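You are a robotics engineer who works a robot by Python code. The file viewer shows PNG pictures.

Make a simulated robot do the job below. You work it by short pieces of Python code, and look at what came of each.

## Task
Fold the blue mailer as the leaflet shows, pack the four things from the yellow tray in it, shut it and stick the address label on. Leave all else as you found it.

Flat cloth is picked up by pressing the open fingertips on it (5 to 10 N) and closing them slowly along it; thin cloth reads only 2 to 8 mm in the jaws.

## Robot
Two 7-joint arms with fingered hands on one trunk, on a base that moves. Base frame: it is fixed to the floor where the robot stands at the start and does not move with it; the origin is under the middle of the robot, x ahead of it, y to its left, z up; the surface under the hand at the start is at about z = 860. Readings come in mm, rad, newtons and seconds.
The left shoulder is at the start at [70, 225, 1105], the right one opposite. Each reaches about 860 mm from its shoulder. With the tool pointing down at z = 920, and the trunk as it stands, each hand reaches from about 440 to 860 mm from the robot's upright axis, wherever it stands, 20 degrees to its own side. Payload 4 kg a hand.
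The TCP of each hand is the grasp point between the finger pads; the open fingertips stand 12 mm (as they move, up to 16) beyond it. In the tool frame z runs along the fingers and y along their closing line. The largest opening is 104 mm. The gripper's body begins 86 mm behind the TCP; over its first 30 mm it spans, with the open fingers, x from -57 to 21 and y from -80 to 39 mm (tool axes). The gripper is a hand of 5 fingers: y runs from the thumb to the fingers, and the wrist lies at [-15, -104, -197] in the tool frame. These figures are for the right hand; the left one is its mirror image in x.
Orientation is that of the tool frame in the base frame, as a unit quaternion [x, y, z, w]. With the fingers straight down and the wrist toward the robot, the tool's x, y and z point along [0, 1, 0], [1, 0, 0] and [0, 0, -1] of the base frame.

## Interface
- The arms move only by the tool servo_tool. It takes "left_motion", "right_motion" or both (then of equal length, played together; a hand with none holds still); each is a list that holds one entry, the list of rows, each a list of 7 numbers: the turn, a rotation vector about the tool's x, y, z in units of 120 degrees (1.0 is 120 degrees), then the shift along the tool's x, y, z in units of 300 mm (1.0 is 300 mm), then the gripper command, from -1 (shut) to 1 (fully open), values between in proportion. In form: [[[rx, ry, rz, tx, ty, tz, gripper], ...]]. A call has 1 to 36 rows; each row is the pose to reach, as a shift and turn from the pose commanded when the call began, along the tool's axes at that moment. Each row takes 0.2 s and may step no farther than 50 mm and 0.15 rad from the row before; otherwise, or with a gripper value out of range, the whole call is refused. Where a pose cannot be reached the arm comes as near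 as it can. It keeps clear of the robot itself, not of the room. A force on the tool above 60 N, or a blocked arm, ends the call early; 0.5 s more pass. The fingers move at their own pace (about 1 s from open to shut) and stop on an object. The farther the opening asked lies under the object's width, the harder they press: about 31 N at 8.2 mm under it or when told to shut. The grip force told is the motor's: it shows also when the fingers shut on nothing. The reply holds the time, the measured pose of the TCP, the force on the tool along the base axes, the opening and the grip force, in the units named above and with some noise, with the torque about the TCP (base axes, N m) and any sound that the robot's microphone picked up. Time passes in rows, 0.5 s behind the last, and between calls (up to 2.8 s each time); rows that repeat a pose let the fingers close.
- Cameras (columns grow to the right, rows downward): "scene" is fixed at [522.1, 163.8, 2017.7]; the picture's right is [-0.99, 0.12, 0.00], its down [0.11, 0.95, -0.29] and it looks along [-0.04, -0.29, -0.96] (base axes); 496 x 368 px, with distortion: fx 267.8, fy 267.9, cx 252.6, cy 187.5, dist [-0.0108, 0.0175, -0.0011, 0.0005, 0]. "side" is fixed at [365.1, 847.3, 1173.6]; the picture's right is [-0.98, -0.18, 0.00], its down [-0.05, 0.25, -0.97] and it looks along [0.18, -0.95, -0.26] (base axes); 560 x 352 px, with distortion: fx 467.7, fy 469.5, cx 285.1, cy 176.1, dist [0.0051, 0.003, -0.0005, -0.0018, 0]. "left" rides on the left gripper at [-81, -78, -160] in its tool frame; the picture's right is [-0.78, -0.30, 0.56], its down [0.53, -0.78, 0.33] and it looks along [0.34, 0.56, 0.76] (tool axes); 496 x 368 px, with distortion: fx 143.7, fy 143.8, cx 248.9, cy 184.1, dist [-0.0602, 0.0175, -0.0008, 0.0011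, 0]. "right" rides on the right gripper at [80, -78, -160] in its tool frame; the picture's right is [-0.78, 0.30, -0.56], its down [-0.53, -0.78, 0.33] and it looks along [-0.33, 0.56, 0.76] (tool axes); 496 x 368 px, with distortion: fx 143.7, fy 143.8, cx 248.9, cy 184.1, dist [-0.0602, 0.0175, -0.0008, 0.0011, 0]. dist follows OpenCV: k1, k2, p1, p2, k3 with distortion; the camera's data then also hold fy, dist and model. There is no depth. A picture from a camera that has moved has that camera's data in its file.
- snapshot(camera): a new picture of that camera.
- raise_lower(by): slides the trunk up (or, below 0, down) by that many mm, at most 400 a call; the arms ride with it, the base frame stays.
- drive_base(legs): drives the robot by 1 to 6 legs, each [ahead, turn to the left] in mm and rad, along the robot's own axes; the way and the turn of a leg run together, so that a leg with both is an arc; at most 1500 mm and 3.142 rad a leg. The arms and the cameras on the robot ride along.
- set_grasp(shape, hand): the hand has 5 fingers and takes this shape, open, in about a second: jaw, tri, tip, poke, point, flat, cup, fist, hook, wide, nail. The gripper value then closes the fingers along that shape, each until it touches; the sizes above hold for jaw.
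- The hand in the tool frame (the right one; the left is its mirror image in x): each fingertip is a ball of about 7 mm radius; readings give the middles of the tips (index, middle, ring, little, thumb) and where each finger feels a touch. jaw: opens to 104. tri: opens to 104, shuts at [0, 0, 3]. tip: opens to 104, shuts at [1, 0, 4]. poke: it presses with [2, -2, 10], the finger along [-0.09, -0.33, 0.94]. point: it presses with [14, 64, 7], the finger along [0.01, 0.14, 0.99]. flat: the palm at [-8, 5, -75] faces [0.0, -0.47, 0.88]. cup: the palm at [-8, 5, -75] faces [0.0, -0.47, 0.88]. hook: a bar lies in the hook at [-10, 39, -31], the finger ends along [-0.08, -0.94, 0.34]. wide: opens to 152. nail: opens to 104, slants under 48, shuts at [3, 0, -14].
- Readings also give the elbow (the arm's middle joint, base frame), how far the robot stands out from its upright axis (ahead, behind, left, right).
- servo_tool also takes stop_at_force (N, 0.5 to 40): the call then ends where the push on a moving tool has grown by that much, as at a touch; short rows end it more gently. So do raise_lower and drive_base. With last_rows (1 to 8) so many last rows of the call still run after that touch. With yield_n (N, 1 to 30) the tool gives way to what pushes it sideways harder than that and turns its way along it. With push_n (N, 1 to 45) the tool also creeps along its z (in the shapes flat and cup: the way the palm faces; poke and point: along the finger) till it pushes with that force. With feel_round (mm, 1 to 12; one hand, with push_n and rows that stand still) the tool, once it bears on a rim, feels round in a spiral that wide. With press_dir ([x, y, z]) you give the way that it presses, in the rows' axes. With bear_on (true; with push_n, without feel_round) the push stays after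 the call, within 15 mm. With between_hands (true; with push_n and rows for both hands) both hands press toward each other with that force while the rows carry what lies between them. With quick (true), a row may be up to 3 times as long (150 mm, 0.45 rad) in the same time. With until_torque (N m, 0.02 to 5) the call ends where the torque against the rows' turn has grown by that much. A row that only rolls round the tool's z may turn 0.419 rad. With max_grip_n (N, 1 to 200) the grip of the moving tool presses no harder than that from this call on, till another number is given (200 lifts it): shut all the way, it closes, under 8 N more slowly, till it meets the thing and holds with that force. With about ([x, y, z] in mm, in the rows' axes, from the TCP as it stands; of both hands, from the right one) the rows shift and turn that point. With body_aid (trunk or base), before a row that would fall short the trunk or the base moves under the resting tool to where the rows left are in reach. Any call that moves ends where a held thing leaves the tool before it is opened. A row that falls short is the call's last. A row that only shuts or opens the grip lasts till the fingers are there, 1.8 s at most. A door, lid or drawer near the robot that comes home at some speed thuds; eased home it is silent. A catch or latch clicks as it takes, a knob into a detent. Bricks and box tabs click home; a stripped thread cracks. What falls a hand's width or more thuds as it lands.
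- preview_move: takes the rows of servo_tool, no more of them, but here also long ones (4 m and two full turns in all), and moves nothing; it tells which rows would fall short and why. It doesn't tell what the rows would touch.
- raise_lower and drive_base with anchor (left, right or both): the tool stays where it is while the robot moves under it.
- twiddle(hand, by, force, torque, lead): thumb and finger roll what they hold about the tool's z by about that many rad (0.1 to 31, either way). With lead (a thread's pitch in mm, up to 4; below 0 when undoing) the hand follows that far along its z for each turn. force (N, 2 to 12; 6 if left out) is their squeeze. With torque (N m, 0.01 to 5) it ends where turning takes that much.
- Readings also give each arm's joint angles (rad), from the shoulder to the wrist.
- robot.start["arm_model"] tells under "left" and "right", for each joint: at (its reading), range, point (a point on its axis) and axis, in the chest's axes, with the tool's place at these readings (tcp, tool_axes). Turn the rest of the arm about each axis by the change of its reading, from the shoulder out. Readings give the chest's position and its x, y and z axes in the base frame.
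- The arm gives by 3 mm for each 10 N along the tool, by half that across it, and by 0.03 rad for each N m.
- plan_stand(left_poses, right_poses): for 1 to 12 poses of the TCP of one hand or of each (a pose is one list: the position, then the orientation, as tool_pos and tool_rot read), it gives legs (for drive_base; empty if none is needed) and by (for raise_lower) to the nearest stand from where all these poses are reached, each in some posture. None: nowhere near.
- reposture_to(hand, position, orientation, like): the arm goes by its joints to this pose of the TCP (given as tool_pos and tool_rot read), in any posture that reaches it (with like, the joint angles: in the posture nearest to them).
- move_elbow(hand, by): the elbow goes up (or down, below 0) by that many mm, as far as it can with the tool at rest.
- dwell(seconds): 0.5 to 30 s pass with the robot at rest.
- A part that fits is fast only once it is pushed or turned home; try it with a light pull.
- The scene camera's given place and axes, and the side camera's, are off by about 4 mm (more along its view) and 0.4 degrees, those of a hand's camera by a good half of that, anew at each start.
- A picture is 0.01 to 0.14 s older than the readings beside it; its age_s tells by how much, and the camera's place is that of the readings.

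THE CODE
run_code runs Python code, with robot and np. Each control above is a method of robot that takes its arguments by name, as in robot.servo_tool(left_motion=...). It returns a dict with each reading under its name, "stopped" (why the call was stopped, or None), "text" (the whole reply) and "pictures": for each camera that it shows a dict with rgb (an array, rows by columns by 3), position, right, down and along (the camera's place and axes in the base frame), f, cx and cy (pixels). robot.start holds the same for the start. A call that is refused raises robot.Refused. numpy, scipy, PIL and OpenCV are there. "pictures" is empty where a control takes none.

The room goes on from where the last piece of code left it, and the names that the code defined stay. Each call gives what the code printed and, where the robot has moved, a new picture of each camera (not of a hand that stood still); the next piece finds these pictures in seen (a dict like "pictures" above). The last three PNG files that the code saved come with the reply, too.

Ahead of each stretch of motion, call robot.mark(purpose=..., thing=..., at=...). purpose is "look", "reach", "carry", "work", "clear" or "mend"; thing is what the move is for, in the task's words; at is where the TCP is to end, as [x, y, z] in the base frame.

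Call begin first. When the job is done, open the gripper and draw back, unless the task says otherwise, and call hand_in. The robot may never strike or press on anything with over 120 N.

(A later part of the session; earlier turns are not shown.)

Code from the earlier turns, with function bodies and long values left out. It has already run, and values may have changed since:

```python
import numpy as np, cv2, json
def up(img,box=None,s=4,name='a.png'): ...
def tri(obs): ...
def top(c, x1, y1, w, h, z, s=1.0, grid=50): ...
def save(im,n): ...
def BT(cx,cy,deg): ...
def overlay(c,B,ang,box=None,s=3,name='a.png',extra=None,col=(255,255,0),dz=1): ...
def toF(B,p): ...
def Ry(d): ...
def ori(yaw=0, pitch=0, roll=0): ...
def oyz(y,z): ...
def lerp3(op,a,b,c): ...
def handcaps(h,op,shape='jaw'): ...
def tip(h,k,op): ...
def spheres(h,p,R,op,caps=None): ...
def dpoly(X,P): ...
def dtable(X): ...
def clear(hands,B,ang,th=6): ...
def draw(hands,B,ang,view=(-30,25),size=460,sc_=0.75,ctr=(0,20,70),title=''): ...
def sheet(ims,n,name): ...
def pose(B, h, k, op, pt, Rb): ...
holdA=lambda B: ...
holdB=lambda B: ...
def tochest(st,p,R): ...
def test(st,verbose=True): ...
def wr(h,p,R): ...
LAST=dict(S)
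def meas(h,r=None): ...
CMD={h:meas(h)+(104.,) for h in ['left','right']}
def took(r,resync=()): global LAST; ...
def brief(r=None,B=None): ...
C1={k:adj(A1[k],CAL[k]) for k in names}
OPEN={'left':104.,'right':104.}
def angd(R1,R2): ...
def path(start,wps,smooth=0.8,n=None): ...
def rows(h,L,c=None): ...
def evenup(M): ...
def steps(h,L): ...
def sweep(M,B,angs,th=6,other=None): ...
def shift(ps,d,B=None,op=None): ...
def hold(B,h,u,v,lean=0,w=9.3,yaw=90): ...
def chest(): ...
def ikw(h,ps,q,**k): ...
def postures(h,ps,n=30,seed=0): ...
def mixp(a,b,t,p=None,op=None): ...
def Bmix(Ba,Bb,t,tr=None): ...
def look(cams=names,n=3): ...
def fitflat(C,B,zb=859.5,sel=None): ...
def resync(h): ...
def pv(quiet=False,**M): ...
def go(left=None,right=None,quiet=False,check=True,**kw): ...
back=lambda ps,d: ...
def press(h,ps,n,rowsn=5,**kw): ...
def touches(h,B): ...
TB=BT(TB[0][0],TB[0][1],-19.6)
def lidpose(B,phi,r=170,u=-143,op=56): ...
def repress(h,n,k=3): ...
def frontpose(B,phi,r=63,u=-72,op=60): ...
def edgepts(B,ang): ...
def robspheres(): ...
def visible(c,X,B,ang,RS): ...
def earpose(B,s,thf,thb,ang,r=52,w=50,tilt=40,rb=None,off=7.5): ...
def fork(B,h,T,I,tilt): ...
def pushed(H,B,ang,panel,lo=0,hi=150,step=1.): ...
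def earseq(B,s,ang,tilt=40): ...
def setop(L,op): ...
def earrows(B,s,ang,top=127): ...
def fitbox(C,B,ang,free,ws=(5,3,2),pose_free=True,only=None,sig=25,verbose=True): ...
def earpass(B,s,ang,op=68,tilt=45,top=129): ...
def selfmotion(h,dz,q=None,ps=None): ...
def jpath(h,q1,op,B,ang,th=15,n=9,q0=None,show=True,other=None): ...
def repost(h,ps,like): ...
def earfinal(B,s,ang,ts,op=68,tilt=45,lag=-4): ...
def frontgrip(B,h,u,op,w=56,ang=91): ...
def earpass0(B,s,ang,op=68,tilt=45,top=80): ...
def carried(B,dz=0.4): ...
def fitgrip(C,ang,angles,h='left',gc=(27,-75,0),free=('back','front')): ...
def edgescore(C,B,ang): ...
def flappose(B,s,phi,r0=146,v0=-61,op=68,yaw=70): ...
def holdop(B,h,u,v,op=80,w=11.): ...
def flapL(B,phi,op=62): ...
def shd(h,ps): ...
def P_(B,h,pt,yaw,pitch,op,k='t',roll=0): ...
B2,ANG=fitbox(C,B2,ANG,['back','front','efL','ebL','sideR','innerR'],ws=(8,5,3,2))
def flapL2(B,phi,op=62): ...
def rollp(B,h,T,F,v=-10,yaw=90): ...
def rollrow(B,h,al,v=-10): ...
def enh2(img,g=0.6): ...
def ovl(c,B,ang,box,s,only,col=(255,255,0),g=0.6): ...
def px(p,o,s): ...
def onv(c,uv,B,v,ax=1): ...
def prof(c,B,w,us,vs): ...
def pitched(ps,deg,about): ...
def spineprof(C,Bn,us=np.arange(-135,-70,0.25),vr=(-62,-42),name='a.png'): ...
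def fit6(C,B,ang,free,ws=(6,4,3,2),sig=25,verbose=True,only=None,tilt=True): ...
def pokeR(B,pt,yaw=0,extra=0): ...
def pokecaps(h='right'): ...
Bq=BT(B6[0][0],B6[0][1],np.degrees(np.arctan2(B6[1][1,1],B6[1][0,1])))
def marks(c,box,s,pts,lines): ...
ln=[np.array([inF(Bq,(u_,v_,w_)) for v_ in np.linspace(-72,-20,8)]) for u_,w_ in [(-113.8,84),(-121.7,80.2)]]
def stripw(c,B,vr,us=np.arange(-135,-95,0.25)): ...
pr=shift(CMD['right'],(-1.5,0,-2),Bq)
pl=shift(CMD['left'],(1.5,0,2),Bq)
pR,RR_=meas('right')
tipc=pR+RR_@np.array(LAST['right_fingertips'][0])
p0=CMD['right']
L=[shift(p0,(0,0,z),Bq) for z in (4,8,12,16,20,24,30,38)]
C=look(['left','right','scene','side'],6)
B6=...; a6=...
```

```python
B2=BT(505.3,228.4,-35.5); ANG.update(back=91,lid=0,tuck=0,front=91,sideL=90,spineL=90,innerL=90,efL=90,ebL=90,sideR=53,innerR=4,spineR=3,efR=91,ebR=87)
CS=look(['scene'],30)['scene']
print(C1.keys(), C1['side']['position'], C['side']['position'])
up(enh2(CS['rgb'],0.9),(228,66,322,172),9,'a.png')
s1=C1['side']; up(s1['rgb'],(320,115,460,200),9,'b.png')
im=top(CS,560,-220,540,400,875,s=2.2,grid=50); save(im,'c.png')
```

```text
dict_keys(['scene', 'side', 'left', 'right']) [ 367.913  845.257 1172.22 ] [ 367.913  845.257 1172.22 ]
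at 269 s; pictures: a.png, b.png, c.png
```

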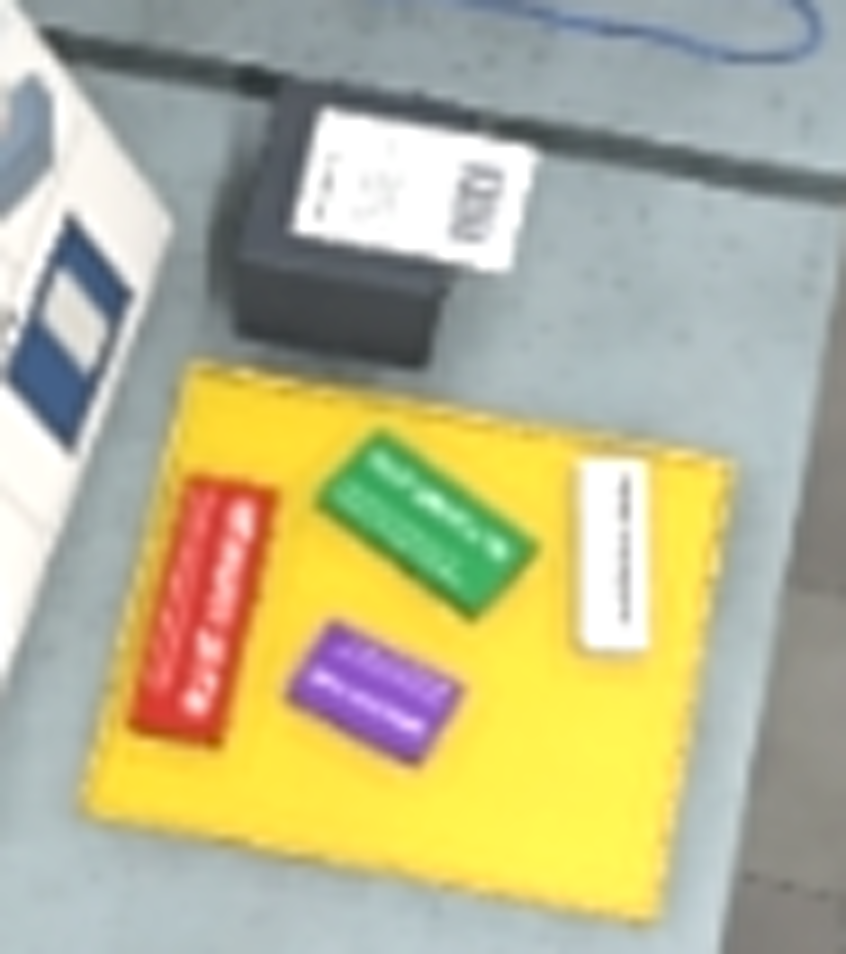

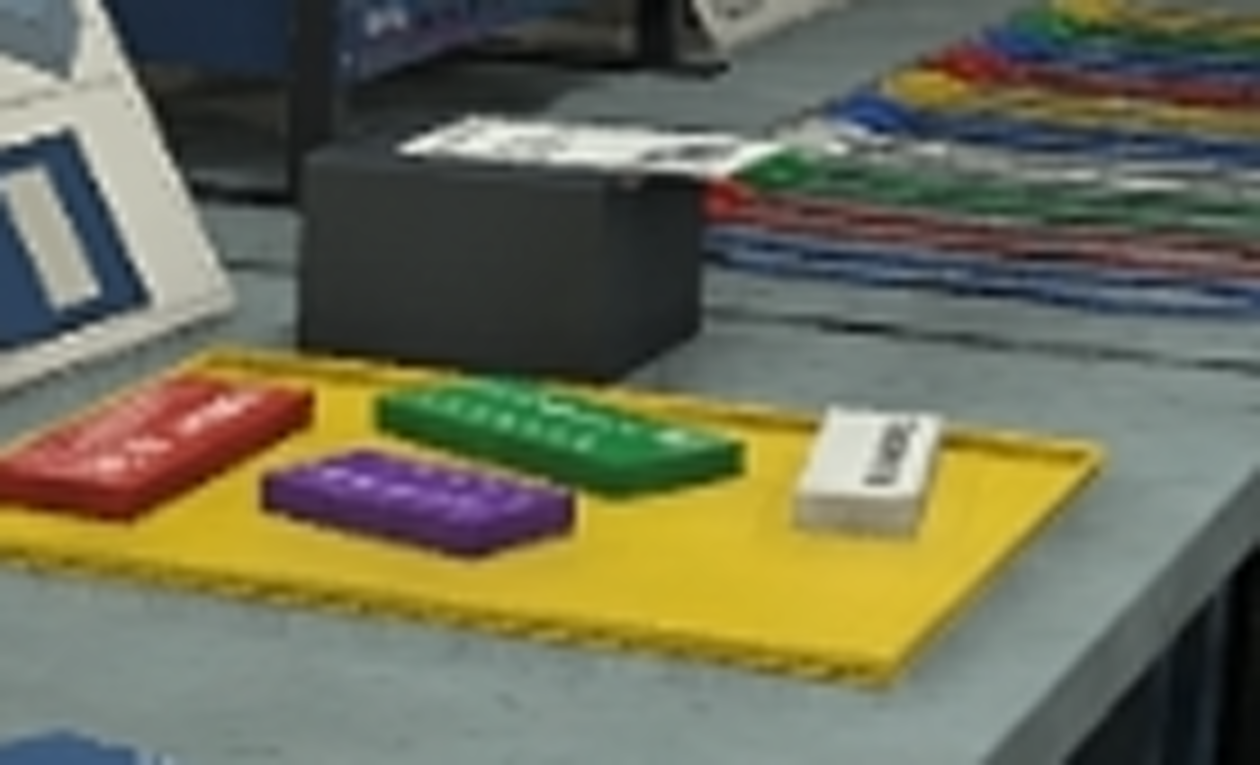

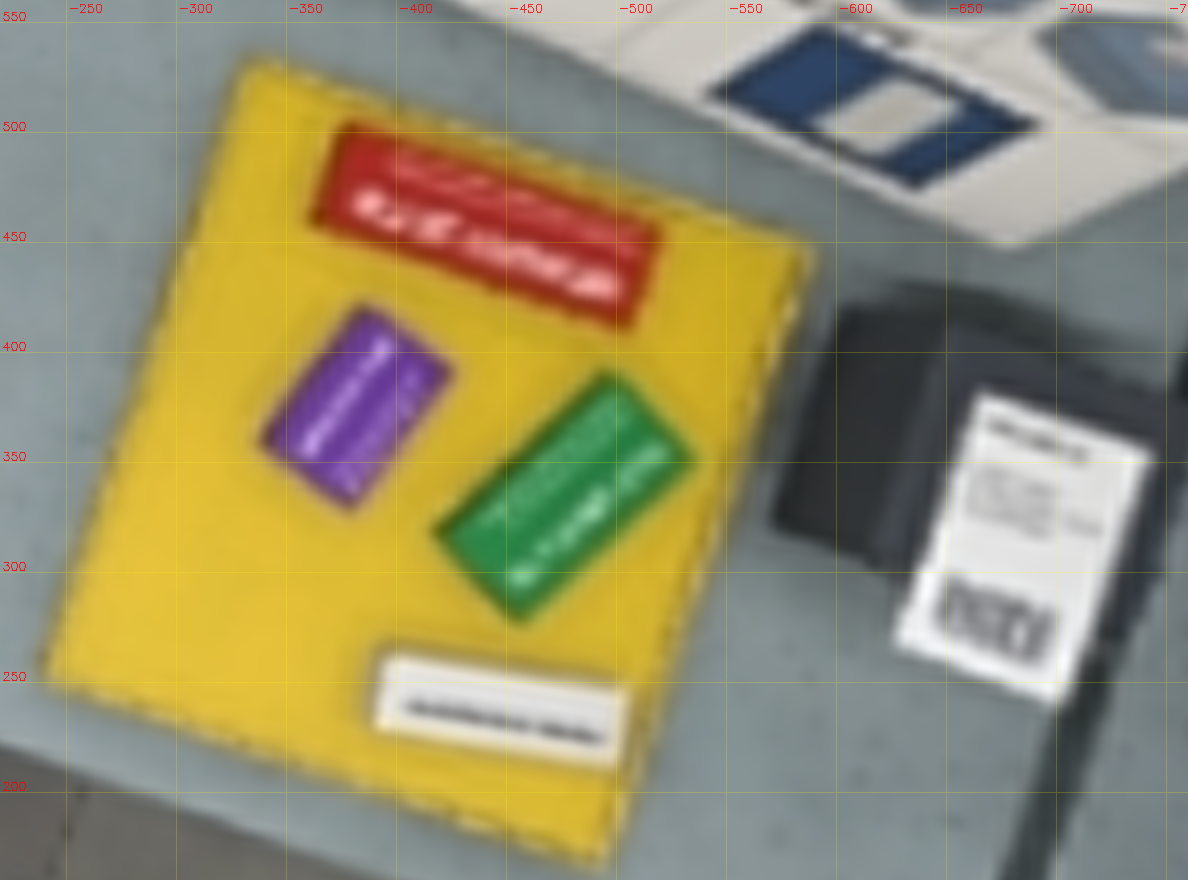

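```python
PTS={'tray':[((190,362),(205,355)),((737,462),(1102,447)),((660,922),(890,670))],
'red':[((192,475),(185,378)),((280,490),(312,392)),((220,745),(130,485))],
'green':[((316,502),(378,398)),((380,428),(520,378)),((540,547),(742,442)),((478,620),(620,462))],
'purple':[((335,620),(365,450)),((465,688),(575,490)),((418,767),(478,518)),((285,695),(262,478))],
'white':[((578,457),(830,408)),((648,458),(942,415)),((648,650),(920,497)),((582,650),(798,490))],
'label':[((320,107),(472,117)),((540,148),(785,143)),((508,272),(718,180)),((293,233),(397,152))],
'block':[((240,250),(302,160)),((445,287),(612,188)),((236,333),(300,350)),((428,368),(610,382))]}
OBJ={}
for k,L in PTS.items():
    X=[tri([(CS,px(a,(228,66),9)),(s1,px(b,(320,115),9))]) for a,b in L]
    X=np.array([x[0] if isinstance(x,tuple) else x for x in X]); OBJ[k]=X
    print(k,X.round(1).tolist(),'\n   table frame',toF(TB,X).round(0).tolist(),'sides',np.linalg.norm(np.diff(X,axis=0),axis=1).round(1))
```

```text
tray [[448.7, -595.0, 866.1], [162.8, -496.6, 869.3], [248.7, -241.7, 865.6]] 
   table frame [[960.0, 339.0, 6.0], [963.0, 37.0, 9.0], [694.0, 32.0, 6.0]] sides [302.4 269. ]
red [[453.4, -521.3, 873.4], [409.5, -506.0, 874.1], [458.0, -361.5, 875.7]] 
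   table frame [[889.0, 319.0, 13.0], [889.0, 273.0, 14.0], [737.0, 270.0, 16.0]] sides [ 46.5 152.5]
green [[389.7, -496.3, 874.9], [346.9, -537.6, 874.0], [276.5, -455.3, 875.1], [315.1, -416.2, 876.2]] 
   table frame [[887.0, 251.0, 15.0], [940.0, 224.0, 14.0], [886.0, 130.0, 15.0], [836.0, 154.0, 16.0]] sides [ 59.5 108.4  55. ]
purple [[390.4, -426.0, 874.3], [328.4, -378.1, 876.3], [357.7, -336.7, 876.6], [420.8, -386.7, 873.4]] 
   table frame [[820.0, 228.0, 14.0], [796.0, 153.0, 16.0], [747.0, 167.0, 17.0], [773.0, 243.0, 13.0]] sides [78.3 50.7 80.5]
white [[247.1, -506.1, 875.6], [211.7, -500.5, 876.5], [229.9, -388.4, 876.3], [264.1, -392.8, 875.7]] 
   table frame [[944.0, 120.0, 16.0], [950.0, 84.0, 16.0], [838.0, 64.0, 16.0], [831.0, 98.0, 16.0]] sides [ 35.9 113.6  34.5]
label [[363.7, -696.3, 935.8], [253.7, -655.9, 936.6], [280.9, -583.8, 934.7], [388.4, -620.9, 934.5]] 
   table frame [[1084.0, 293.0, 76.0], [1082.0, 176.0, 77.0], [1005.0, 178.0, 75.0], [1004.0, 291.0, 74.0]] sides [117.2  77.1 113.8]
block [[418.9, -615.5, 931.8], [314.9, -580.8, 931.4], [419.0, -610.9, 865.5], [315.4, -576.6, 865.7]] 
   table frame [[989.0, 318.0, 72.0], [991.0, 209.0, 71.0], [985.0, 317.0, 5.0], [987.0, 208.0, 6.0]] sides [109.7 126.9 109.1]
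at 269 s; pictures: none, as the robot has not moved
```

```python
def floorhold(B,h,uf=50,v=-2,op=96,pitch=-10,w=11.5):
    s=-1 if h=='left' else 1
    return P_(B,h,(s*uf,v,w),s*90,pitch,op,'m')
for op in (90,96,104):
    for pt in (-6,-12):
        hp=floorhold(B2,'left',50,5,op,pt); print(op,pt,clear({'left':hp},B2,ANG,10),toF(B2,hp[0]).round())
hL=floorhold(B2,'left',48,5,100,-8)
def flapR(B,phi,pitch=60,r=128,off=8.5,yaw=90,op=62,v=-16):
    a=np.radians(phi); F=np.array([119+r*np.cos(a)+off*np.sin(a),1+r*np.sin(a)-off*np.cos(a)])
    return P_(B,'right',(F[0],v,F[1]),yaw,pitch,op,'i')
m1=P_(B2,'right',(10,-95,175),50,30,62,None)
m2=P_(B2,'right',(215,-45,165),80,50,62,None)
m3=P_(B2,'right',(250,-16,108),90,60,62,'i')
R1=path(CMD['right'],[(shift(CMD['right'],(15,-15,25),B2),22),(m1,42)],smooth=0.6)
R2=path(m1,[(m2,44),(m3,34),(flapR(B2,52),20)],smooth=0.7)
R3=[flapR(B2,p) for p in np.arange(58,95,7.)]
R4=[P_(B2,'right',(u_,-10,w_),90,60,62) for u_,w_ in [(146,63),(137,62),(129.5,61)]]+[P_(B2,'right',(np.interp(p,[30,90],[127.5,129.5]),-10,np.interp(p,[15,25,90],[52,57,62])),90,p,62) for p in np.linspace(54,16,8)]
R5=[rollrow(B2,'right',a) for a in np.linspace(22,90,10)]
sweep({'right':R2},B2,ANG,th=10,other={'left':hL}) if False else None
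for p in R2: print(toF(B2,p[0]).round(),[c for c in clear({'right':p,'left':hL},B2,ANG,12) if c[0]!='l'])
print([toF(B2,p[0]+p[1]@tip('right','i',62)).round().tolist() for p in R3+R4])
print([c for c in clear({'right':R4[-1],'left':hL},B2,{**ANG,'sideR':90,'spineR':60,'innerR':45},15)])
print(steps('right',R1+R2+R3+R4+R5))
pv(right=R1+R2+R3+R4+R5)
for p in (m3,R3[-1],R4[-1],R5[-1]): print(round(shd('right',p)),ikw('right',p,np.array(LAST['right_joint angles']),it=150))
```

```text
90 -6 ['l.m2-base 2', 'l.t0-efL 10', 'l.t0-sideL 2', 'l.t0-spineL 2', 'l.t0-innerL 8', 'l.m2-TABLE 4'] [-101.   -6.   21.]
90 -12 ['l.m2-base 2', 'l.t0-efL 9', 'l.t0-sideL -1', 'l.t0-spineL -1', 'l.t0-innerL 5', 'l.m2-TABLE 4'] [-100.   -6.   26.]
96 -6 ['l.m2-base 2', 'l.t0-sideL 5', 'l.t0-spineL 5', 'l.m2-TABLE 4'] [-104.   -6.   21.]
96 -12 ['l.m2-base 2', 'l.t0-sideL 2', 'l.t0-spineL 2', 'l.t0-innerL 8', 'l.m2-TABLE 4'] [-103.   -6.   27.]
104 -6 ['l.m2-base 2', 'l.t0-sideL 9', 'l.t0-spineL 9', 'l.m2-TABLE 4'] [-108.   -6.   22.]
104 -12 ['l.m2-base 2', 'l.t0-sideL 6', 'l.t0-spineL 6', 'l.m2-TABLE 4'] [-107.   -6.   28.]
[ 26. -91. 174.] []
[ 57. -84. 173.] []
[ 95. -74. 171.] []
[132. -65. 169.] []
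[170. -56. 167.] ['r.t2-innerR 3']
[204. -47. 161.] ['r.t2-innerR 11']
[227. -37. 144.] []
[244. -27. 120.] ['r.i2-innerR 8']
[259. -18.  96.] []
[261. -12.  79.] []
[249. -10.  71.] []
[234. -10.  67.] []
[226. -10.  65.] ['r.m2-innerR 8']
[[194.0, -16.0, 105.0], [181.0, -16.0, 113.0], [167.0, -16.0, 120.0], [152.0, -16.0, 125.0], [136.0, -16.0, 128.0], [121.0, -16.0, 129.0], [107.0, -16.0, 129.0], [98.0, -16.0, 128.0], [90.0, -16.0, 127.0], [82.0, -16.0, 121.0], [76.0, -16.0, 116.0], [71.0, -16.0, 110.0], [66.0, -16.0, 104.0], [62.0, -16.0, 98.0], [58.0, -16.0, 91.0], [55.0, -16.0, 82.0], [53.0, -16.0, 73.0]]
['r.t2-efR 3', 'r.t2-ebR 6', 'r.t2-sideR 0', 'r.t1-spineR 7', 'r.m2-innerR -3', 'l.m2-base 2', 'l.t0-efL 13', 'l.t0-sideL 4', 'l.t0-spineL 4', 'l.t0-innerL 10', 'l.m2-TABLE 4']
(np.float64(38.924319084310405), np.float64(0.1218545457912091))
46 rows; ['right hand would fall short: row 7, 8, 9, 10, 11 (row 7: joint 4 at its end (1 is at the shoulder); short by 44.0 mm and 0.122 rad; another posture of the arm reaches the last pose; with body_aid the robot looks for a place from which the rows are in reach)']
428 (array([ 0.767,  1.238, -1.585,  1.804,  0.314,  0.961,  0.565]), np.float64(0.0052887081143683295), np.float64(0.7093903258250049), array([  -6.661, -244.887, 1144.133]))
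406 (array([ 0.048,  0.606, -0.44 ,  1.895, -0.905,  0.797,  1.554]), np.float64(0.004959676829851239), np.float64(0.6187325723069261), array([ -11.437, -108.448,  960.4  ]))
373 (array([ 1.526,  0.666, -2.022,  2.027,  1.038, -0.246,  0.316]), np.float64(0.029502495096104163), np.float64(0.48644744348073354), array([ 205.86 , -206.951, 1214.542]))
384 (array([ 1.302,  0.644, -1.737,  1.985,  1.186, -0.72 ,  0.081]), np.float64(0.02519317820721561), np.float64(0.5280266494251749), array([ 204.101, -198.242, 1158.981]))
at 269 s; pictures: scene, side
```

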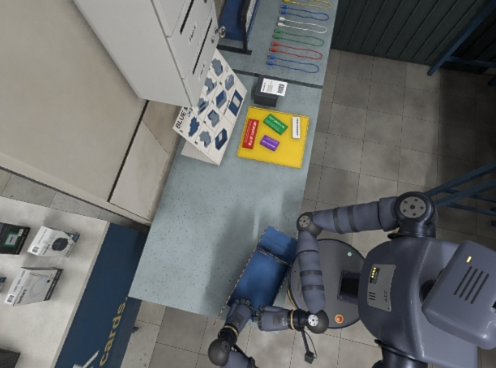

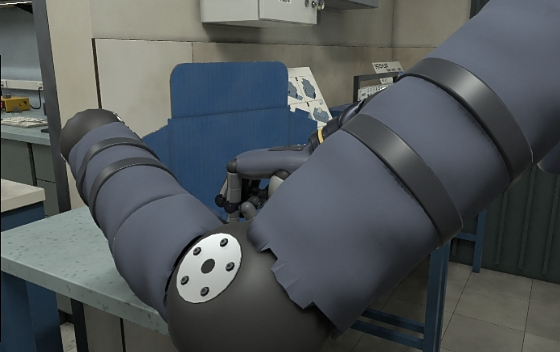

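```python
hL=floorhold(B2,'left',50,5,104,-6)
m1=P_(B2,'right',(15,-35,150),72,26,62,None)
m15=P_(B2,'right',(125,-18,182),88,42,62,None)
m2=P_(B2,'right',(225,-14,176),90,52,62,None)
m3=P_(B2,'right',(252,-16,108),90,60,62,'i')
R1=path(CMD['right'],[(shift(CMD['right'],(18,-8,18),B2),22),(m1,38)],smooth=0.6)
R2=path(m1,[(m15,44),(m2,44),(m3,34),(flapR(B2,52),20)],smooth=0.7)
for p in R1: 
    X,r_,nm=spheres('right',p[0],p[1],0,pokecaps()); XL,rL,nL=spheres('left',*CMD['left']); D=np.linalg.norm(X[:,None]-XL[None],axis=2)-r_[:,None]-rL[None]; print(round(D.min()),end=' ')
print()
for p in R2: print(toF(B2,p[0]).round(),round(shd('right',p)),[c for c in clear({'right':p,'left':hL},B2,ANG,12) if c[0]!='l'])
print(clear({'right':setop([m1],104)[0],'left':CMD['left']},B2,ANG,20))
print(steps('right',R1+R2+R3+R4+R5))
pv(right=R1+R2+R3+R4+R5)
hLh=shift(hL,(0,0,6))
L1=[mixp(CMD['left'],hLh,t) for t in (0.2,0.4,0.6,0.8,1)]
sweep({'left':L1},B2,ANG,th=5); print(toF(B2,CMD['left'][0]).round(1),toF(B2,meas('left')[0]).round(1))
```

```text
25 31 32 36 45 56 70 83 90 
[ 29. -33. 154.] 315 []
[ 58. -28. 162.] 307 []
[ 92. -23. 172.] 307 []
[127. -19. 179.] 314 []
[167. -16. 179.] 322 []
[206. -15. 174.] 335 []
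[233. -13. 156.] 355 []
[249. -12. 128.] 379 []
[262. -11. 100.] 405 []
[264. -10.  79.] 423 []
[250. -10.  71.] 428 []
[234. -10.  67.] 428 []
[226. -10.  65.] 429 ['r.m2-innerR 8']
['l.m2-base 12', 'l.t2-efL 10', 'l.t2-ebL 11', 'l.flange-wingL 19', 'l.t2-sideL 8', 'l.i0-spineL 15', 'l.i2-innerL 6', 'l.m2-TABLE 14']
(np.float64(40.19349628869903), np.float64(0.11950616230307926))
49 rows; ['every row is in reach']
[-115.8   -3.9   25. ] [-119.4   -2.    22.3]
at 269 s; pictures: scene, side
```

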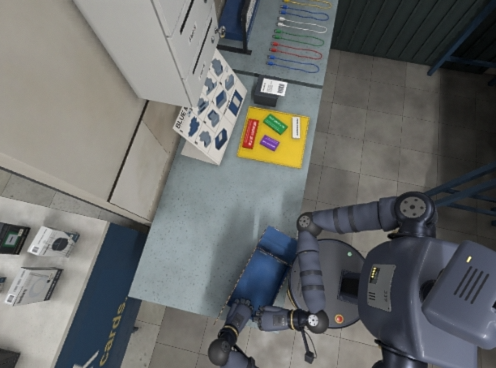

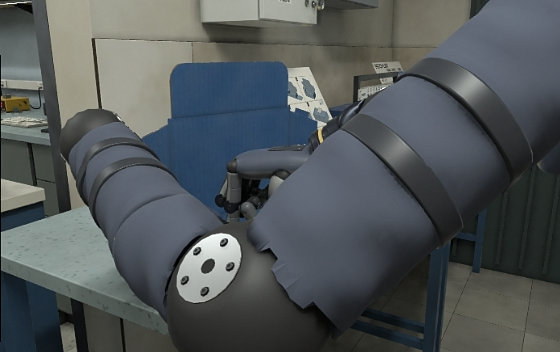

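```python
CMD['left']=(0.25*CMD['left'][0]+0.75*meas('left')[0],CMD['left'][1],CMD['left'][2])
robot.mark(purpose='reach',thing='right side wall of the blue mailer',at=R2[-1][0].round().tolist())
r=go(right=setop(R1,104),quiet=True)
r=took(robot.set_grasp(shape='jaw',hand='right')); OPEN['right']=104.; CMD['right']=setop([CMD['right']],104)[0]
R2=[(p,R,max(62,104-14*(i+1))) for i,(p,R,o) in enumerate(R2)]
hLh=shift(hL,(0,0,4)); L1=[mixp(CMD['left'],hLh,t) for t in (0.12,0.3,0.5,0.7,0.88,1)]+[shift(hL,(0,0,1)),shift(hL,(0,0,-1.5))]
r=go(right=R2,left=L1,quiet=True,max_grip_n=28)
r=repress('left',15,3); brief(); touches('left',B2); touches('right',B2)
C=look(['left','right','scene','side'],3)
Bn,an=fitbox(C,B2,ANG,['back','front','sideR','innerR','efR','ebR'],ws=(4,3,2))
overlay(C['right'],Bn,an,None,2,'a.png'); overlay(C['left'],Bn,an,None,2,'b.png')
```

```text
t 276.9 stopped: None
  left pos [563.8 319.5 879.7] err [-0.1  0.3  3.9] 1.3deg F [0.3, 2.6, 13.3] T [-0.63, 0.33, -0.08] w 102.7 gf 0.1 q [ 0.61  0.69 -0.6   1.64  1.42 -1.61 -1.22]
  right pos [365.7  47.  925.9] err [ 0.  -2.9  0.5] 0.4deg F [-0.1, -0.7, -0.5] T [-0.03, 0.0, -0.05] w 62.5 gf 0.0 q [ 1.07  1.1  -1.96  1.8   0.54  0.92  0.37]
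  > left_mean force: [-0.06, 2.3, 11.33]
  > left_still pressing with: 15
  > left_touch: [-, [8.9, 60.4, 11.8], -, -, -]
  > right_mean force: [-0.31, -0.08, 0.08]
  > left joints allow a turn about the tool's z of: [2.269, -3.142]
left touch in box: [None, [-48.9, 3.5, 2.9], None, None, None]
left tips in box: [[-51.8, -11.6, 11.1], [-50.7, 5.6, 11.4], [-49.4, 21.1, 14.4], [-51.0, 38.4, 32.8], [-166.5, -5.3, 23.2]]
right tips in box: [[205.7, -13.9, 96.8], [205.8, 3.0, 97.2], [208.8, 18.3, 100.5], [218.3, 33.3, 106.6], [245.7, -9.1, 30.4]]
{'left': 349, 'right': 198, 'scene': 476, 'side': 86} pose [507.3 228.9 -35.3] {'back': 92.2, 'front': 92.0, 'sideR': 52.8, 'innerR': 4.5, 'efR': 84.2, 'ebR': 82.5} med 0.77
at 277 s; pictures: scene, right, left, side, a.png, b.png
```

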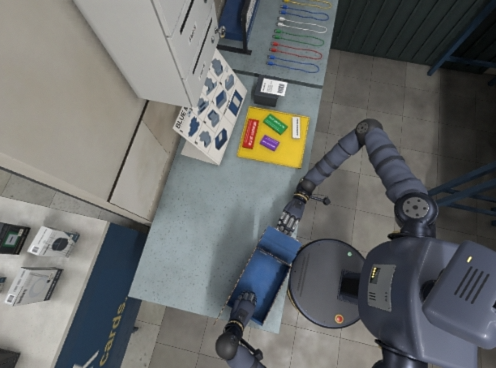

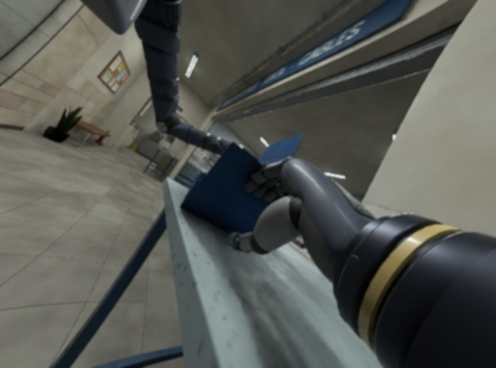

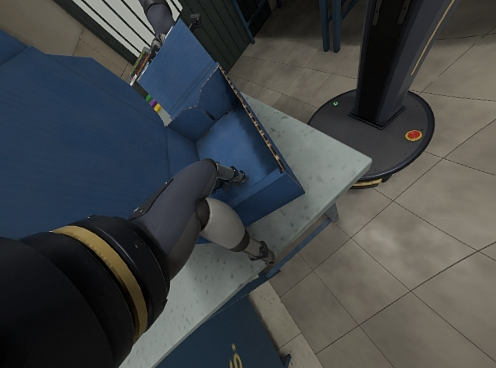

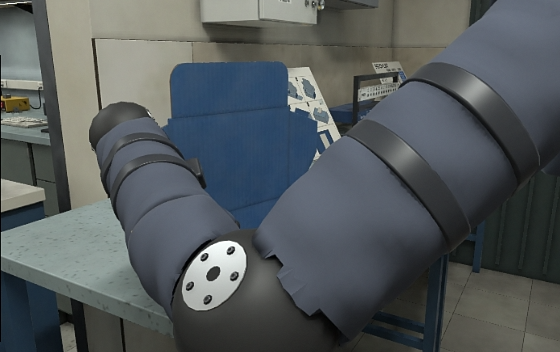

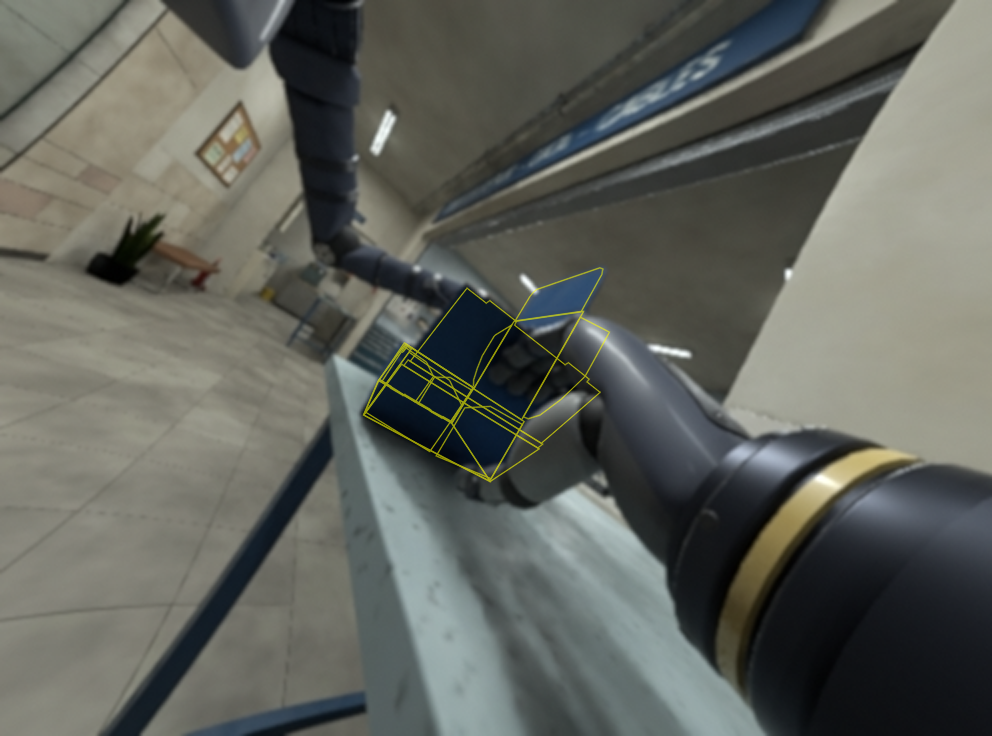

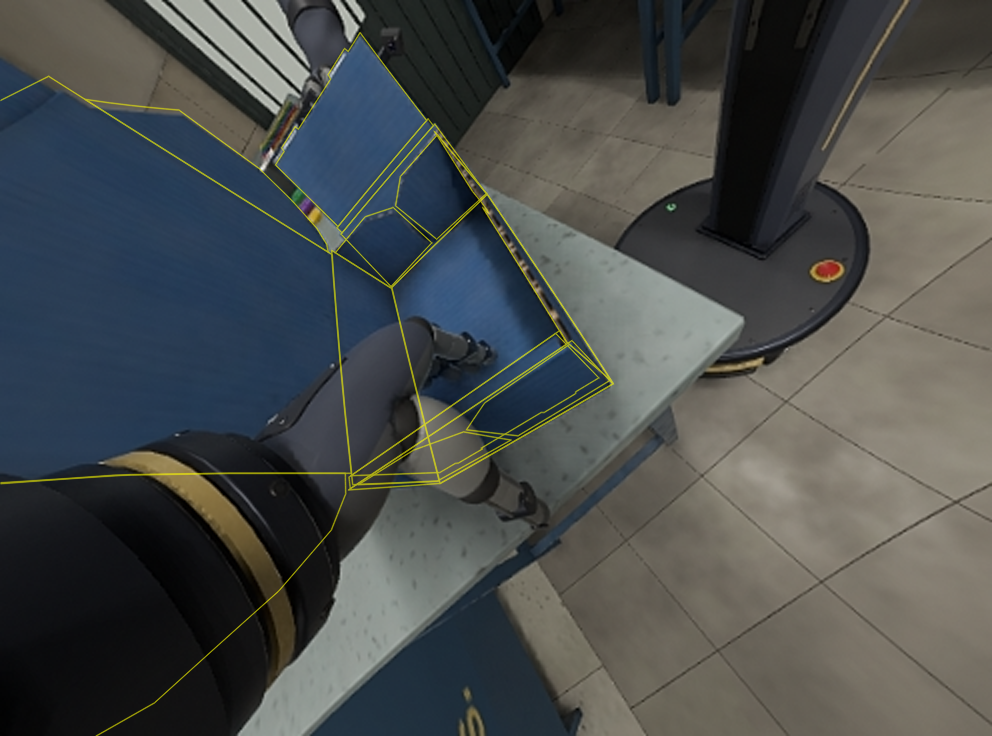

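```python
B2=BT(506.6,228.7,-35.4)
R3=[flapR(B2,p) for p in np.arange(58,95,7.)]
R4=[P_(B2,'right',(u_,-10,w_),90,60,62) for u_,w_ in [(146,63),(137,62),(130,61)]]+[P_(B2,'right',(np.interp(p,[30,90],[127.5,130]),-10,np.interp(p,[15,25,90],[52,57,62])),90,p,62) for p in np.linspace(54,16,8)]
robot.mark(purpose='work',thing='right side wall of the blue mailer',at=R4[-1][0].round().tolist())
r=go(right=R3+R4)
touches('right',B2)
C=look(['left','right','scene','side'],4)
Bn,an=fitbox(C,B2,{**ANG,'sideR':89,'spineR':55,'innerR':50,'efR':90,'ebR':90},['back','front','sideR','spineR','innerR'],ws=(4,3,2))
overlay(C['right'],Bn,an,(150,130,330,290),5,'a.png'); overlay(C['left'],Bn,an,(140,30,320,210),5,'b.png')
up(enh2(C['right']['rgb'],0.5),(150,130,330,290),5,'c.png')
```

```text
t 281.0 stopped: None
  left pos [564.1 319.8 879.8] err [0.2 0.6 4. ] 1.4deg F [1.0, 6.1, 14.6] T [-0.71, 0.4, -0.11] w 102.8 gf 0.0 q [ 0.61  0.7  -0.6   1.64  1.43 -1.61 -1.23]
  right pos [445.4 158.8 928.6] err [-0.5 -1.8  3. ] 0.3deg F [-3.8, -4.0, 3.1] T [-0.08, 0.04, 0.0] w 64.2 gf 0.9 q [ 1.65  0.61 -2.16  2.02  0.9  -0.16  0.53]
  > left_still pressing with: 15
  > left_touch: [-, [7.7, 62.5, 11.1], -, -, -]
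  > right_touch: [-, [-10.0, 38.6, 11.5], -, -, [-0.7, -34.4, 5.0]]
  > right joints allow a turn about the tool's z of: [1.92, -2.967]
right touch in box: [None, [52.1, 0.5, 68.0], None, None, [124.2, -8.6, 54.4]]
right tips in box: [[54.3, -14.9, 74.6], [53.5, 1.2, 75.2], [54.1, 17.3, 79.4], [56.6, 32.2, 90.5], [130.7, -9.4, 54.3]]
{'left': 274, 'right': 201, 'scene': 409, 'side': 88} pose [506.2 230.2 -35.4] {'back': 92.0, 'front': 92.6, 'sideR': 87.7, 'spineR': 68.4, 'innerR': 39.6} med 0.79
at 281 s; pictures: scene, right, side, a.png, b.png, c.png
```

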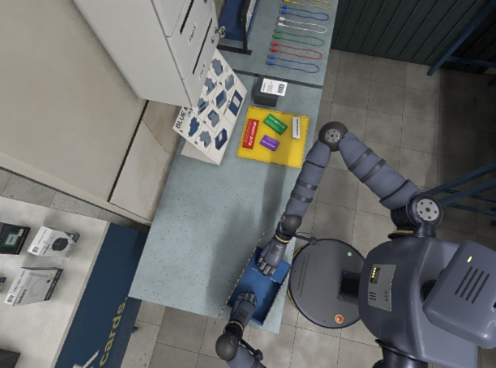

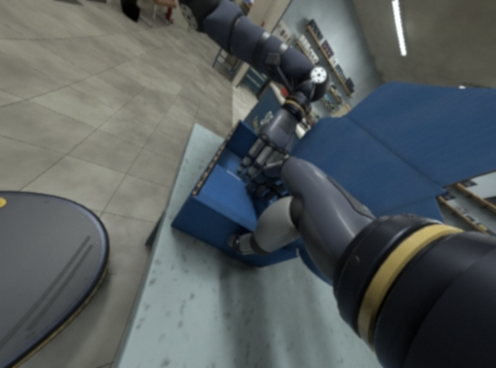

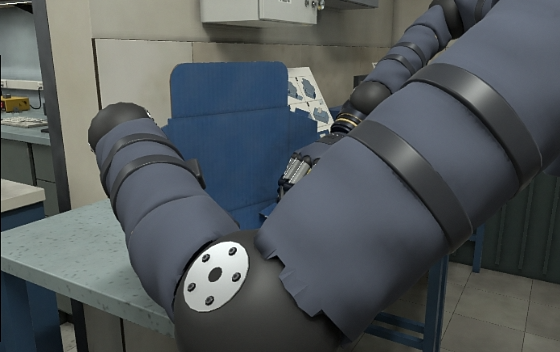

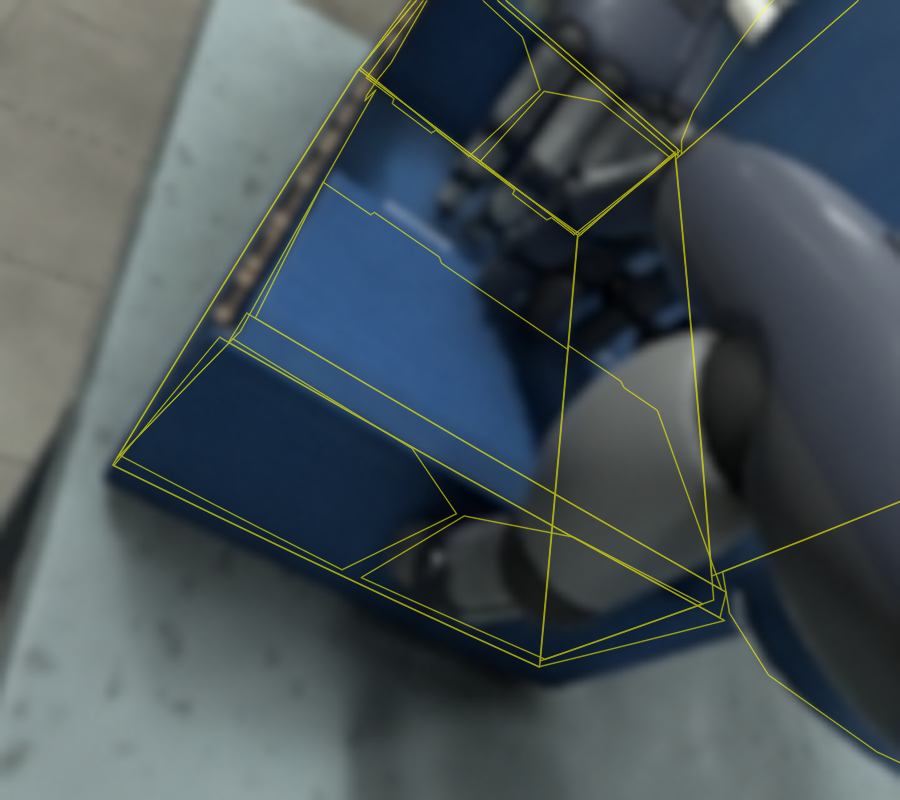

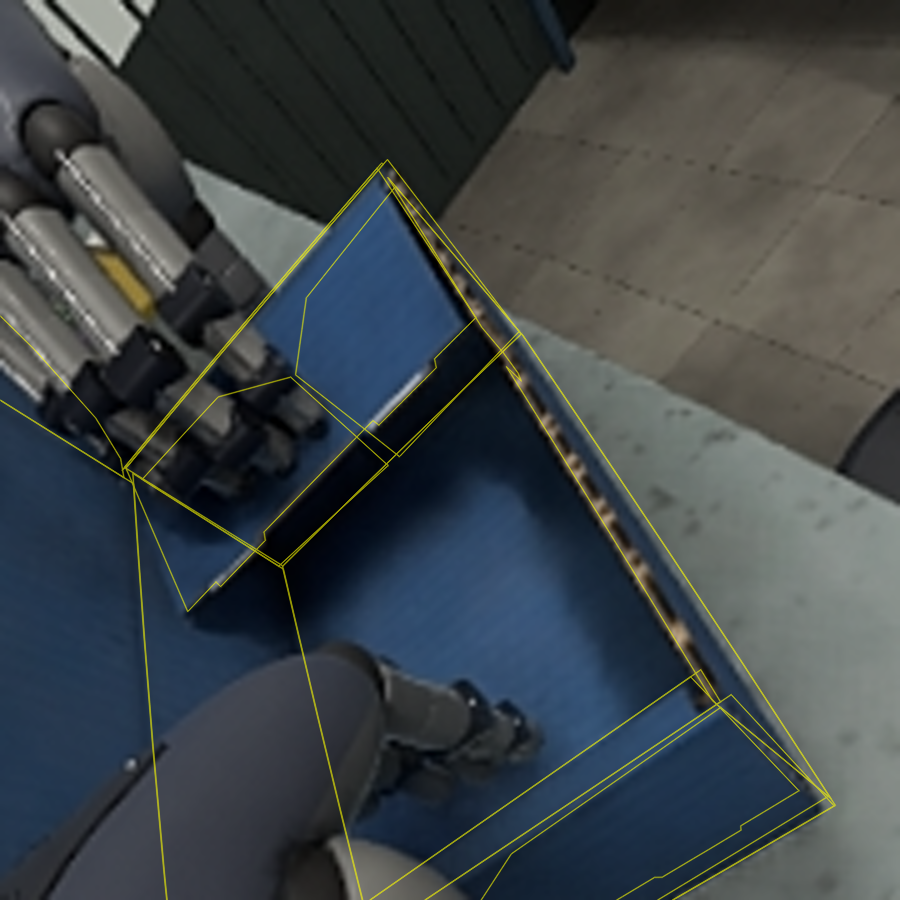

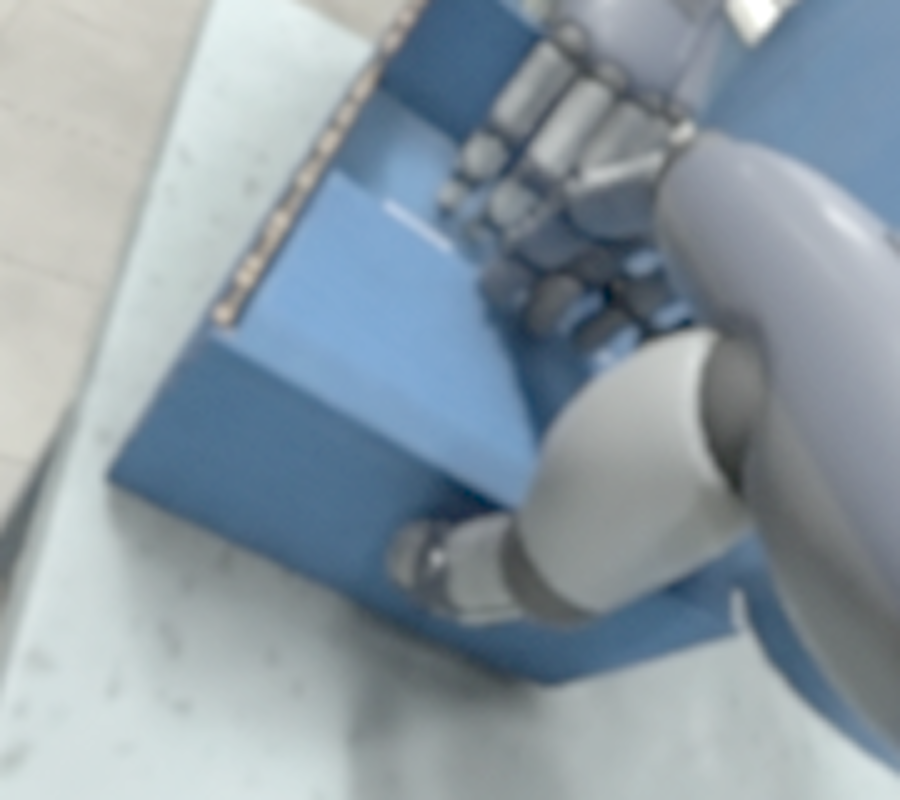

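```python
R5=[shift(rollrow(B2,'right',a),(np.interp(a,[20,90],[2.5,4.0]),0,-1.5),B2) for a in np.linspace(22,90,11)]
R5+=setop([R5[-1]]*2,0)
robot.mark(purpose='work',thing='right inner side wall of the blue mailer',at=R5[-1][0].round().tolist())
r=go(right=R5,max_grip_n=20)
touches('right',B2)
C=look(['left','right','scene','side'],6)
Bn,an=fitbox(C,B2,{**ANG,'sideR':90,'spineR':90,'innerR':90,'efR':90,'ebR':90},['back','front','sideR'],ws=(4,3,2))
up(enh2(C['left']['rgb'],0.5),(150,40,320,210),6,'b.png')
up(enh2(C['right']['rgb'],0.5),(150,130,330,290),5,'c.png')
```

```text
t 284.1 stopped: None
  left pos [564.2 320.4 878.6] err [0.3 1.2 2.8] 1.5deg F [1.8, 2.9, 13.3] T [-0.72, 0.38, 0.0] w 103.6 gf 0.2 q [ 0.61  0.69 -0.6   1.63  1.42 -1.6  -1.23]
  right pos [431.2 138.7 901. ] err [ 1.8  1.3 10.6] 1.0deg F [2.1, 2.3, 18.0] T [0.22, -0.05, 0.1] w 22.9 gf 20.1 q [ 1.8   0.44 -2.33  1.98  1.16 -0.25  0.44]
  > left_mean force: [1.99, 3.95, 14.07]
  > left_still pressing with: 15
  > left_touch: [-, [7.8, 62.9, 10.5], -, -, -]
  > right_mean force: [1.14, 1.75, 16.62]
  > right_touch: [[4.7, 13.1, 4.6], [-11.1, 13.0, 3.9], [-27.7, 12.1, 2.5], -, [-0.2, -11.4, 2.4]]
  > right joints allow a turn about the tool's z of: [2.618, 0.0]
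right touch in box: [[103.9, -14.1, 36.6], [103.9, 1.7, 37.3], [104.7, 18.3, 38.7], None, [128.4, -9.0, 38.4]]
right tips in box: [[99.8, -14.5, 38.3], [98.1, 2.5, 38.0], [99.7, 19.2, 41.2], [100.2, 33.7, 53.4], [133.3, -9.2, 38.4]]
{'left': 259, 'right': 192, 'scene': 431, 'side': 86} pose [506.  230.9 -35.6] {'back': 91.8, 'front': 91.7, 'sideR': 86.2} med 0.71
at 284 s; pictures: scene, right, side, b.png, c.png
```

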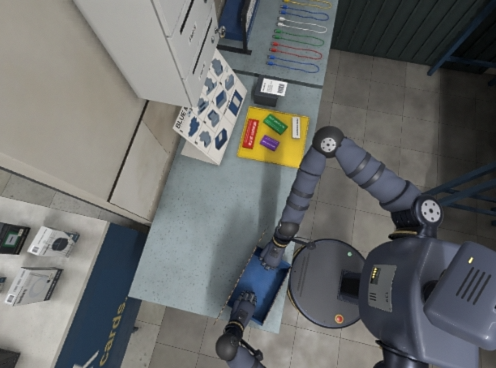

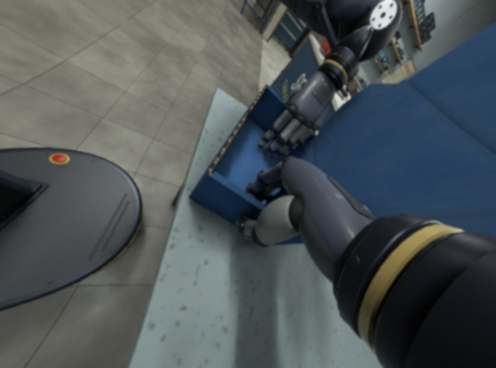

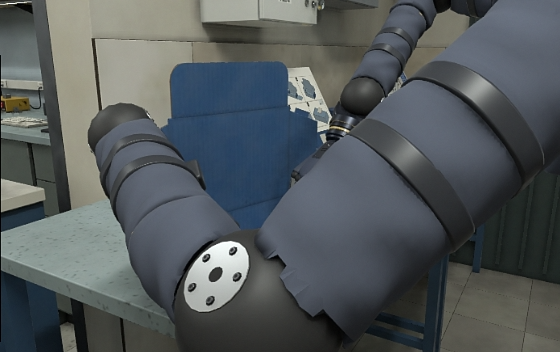

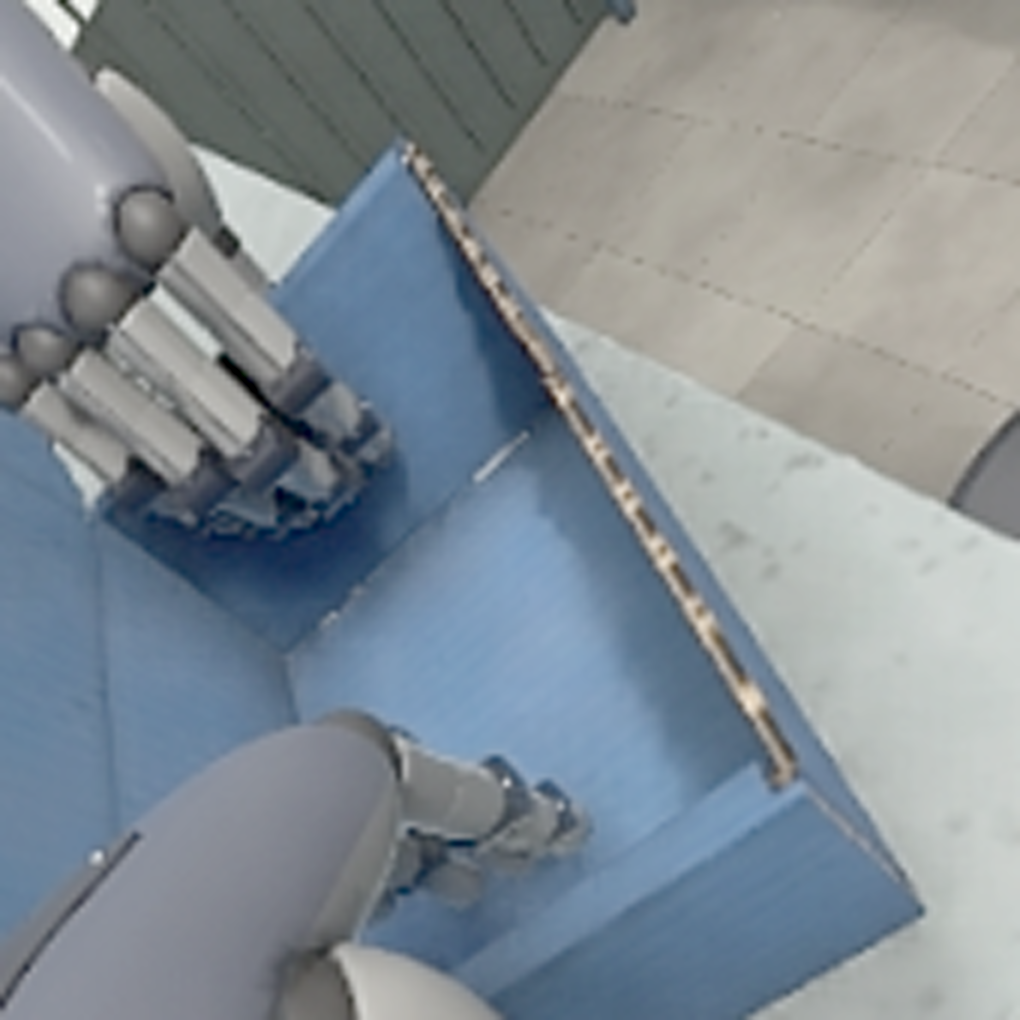

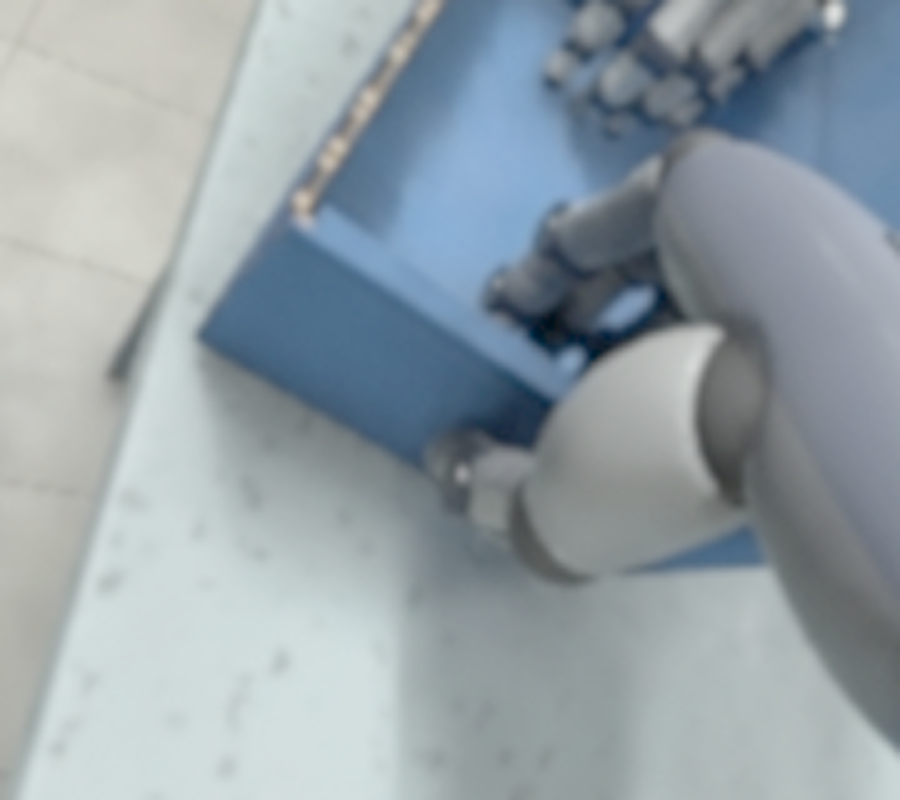

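```python
p0=CMD['right']
L=[shift(p0,(-1.0,0,4),B2),shift(p0,(-1.5,0,8),B2),shift(p0,(-1.5,0,10.5),B2),shift(p0,(-1.0,0,11.5),B2),shift(p0,(-1.0,0,11.5),B2)]
robot.mark(purpose='work',thing='right inner side wall of the blue mailer',at=L[-1][0].round().tolist())
r=go(right=L,max_grip_n=31)
touches('right',B2)
C=look(['left','right'],6)
up(enh2(C['left']['rgb'],0.5),(150,40,320,210),6,'b.png')
up(enh2(C['right']['rgb'],0.5),(150,130,330,290),5,'c.png')
```

```text
t 285.5 stopped: None
  left pos [564.6 320.3 878.7] err [0.7 1.1 2.9] 1.6deg F [0.0, 2.4, 14.3] T [-0.77, 0.45, -0.04] w 103.1 gf 0.1 q [ 0.6   0.69 -0.6   1.63  1.42 -1.6  -1.24]
  right pos [430.5 136.9 902. ] err [ 0.5 -1.3  0.1] 0.2deg F [0.3, 0.8, 0.9] T [0.15, -0.08, 0.0] w 18.3 gf 31.4 q [ 1.73  0.5  -2.24  1.99  1.22 -0.34  0.33]
  > left_still pressing with: 15
  > left_touch: [-, [7.3, 63.4, 10.5], -, -, -]
  > right_touch: [[6.5, 11.1, 3.3], [-9.4, 12.8, 4.3], [-26.7, 11.1, 2.2], -, [1.4, -10.1, 2.1]]
  > right joints allow a turn about the tool's z of: [2.618, 0.0]
right touch in box: [[107.8, -15.4, 38.7], [106.1, 0.5, 37.7], [107.8, 17.8, 39.7], None, [129.0, -10.2, 39.9]]
right tips in box: [[102.2, -15.6, 39.3], [102.8, 0.9, 39.3], [102.7, 17.8, 41.1], [104.5, 34.3, 53.7], [132.8, -9.7, 40.3]]
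at 290 s; pictures: scene, right, left, side, b.png, c.png
```

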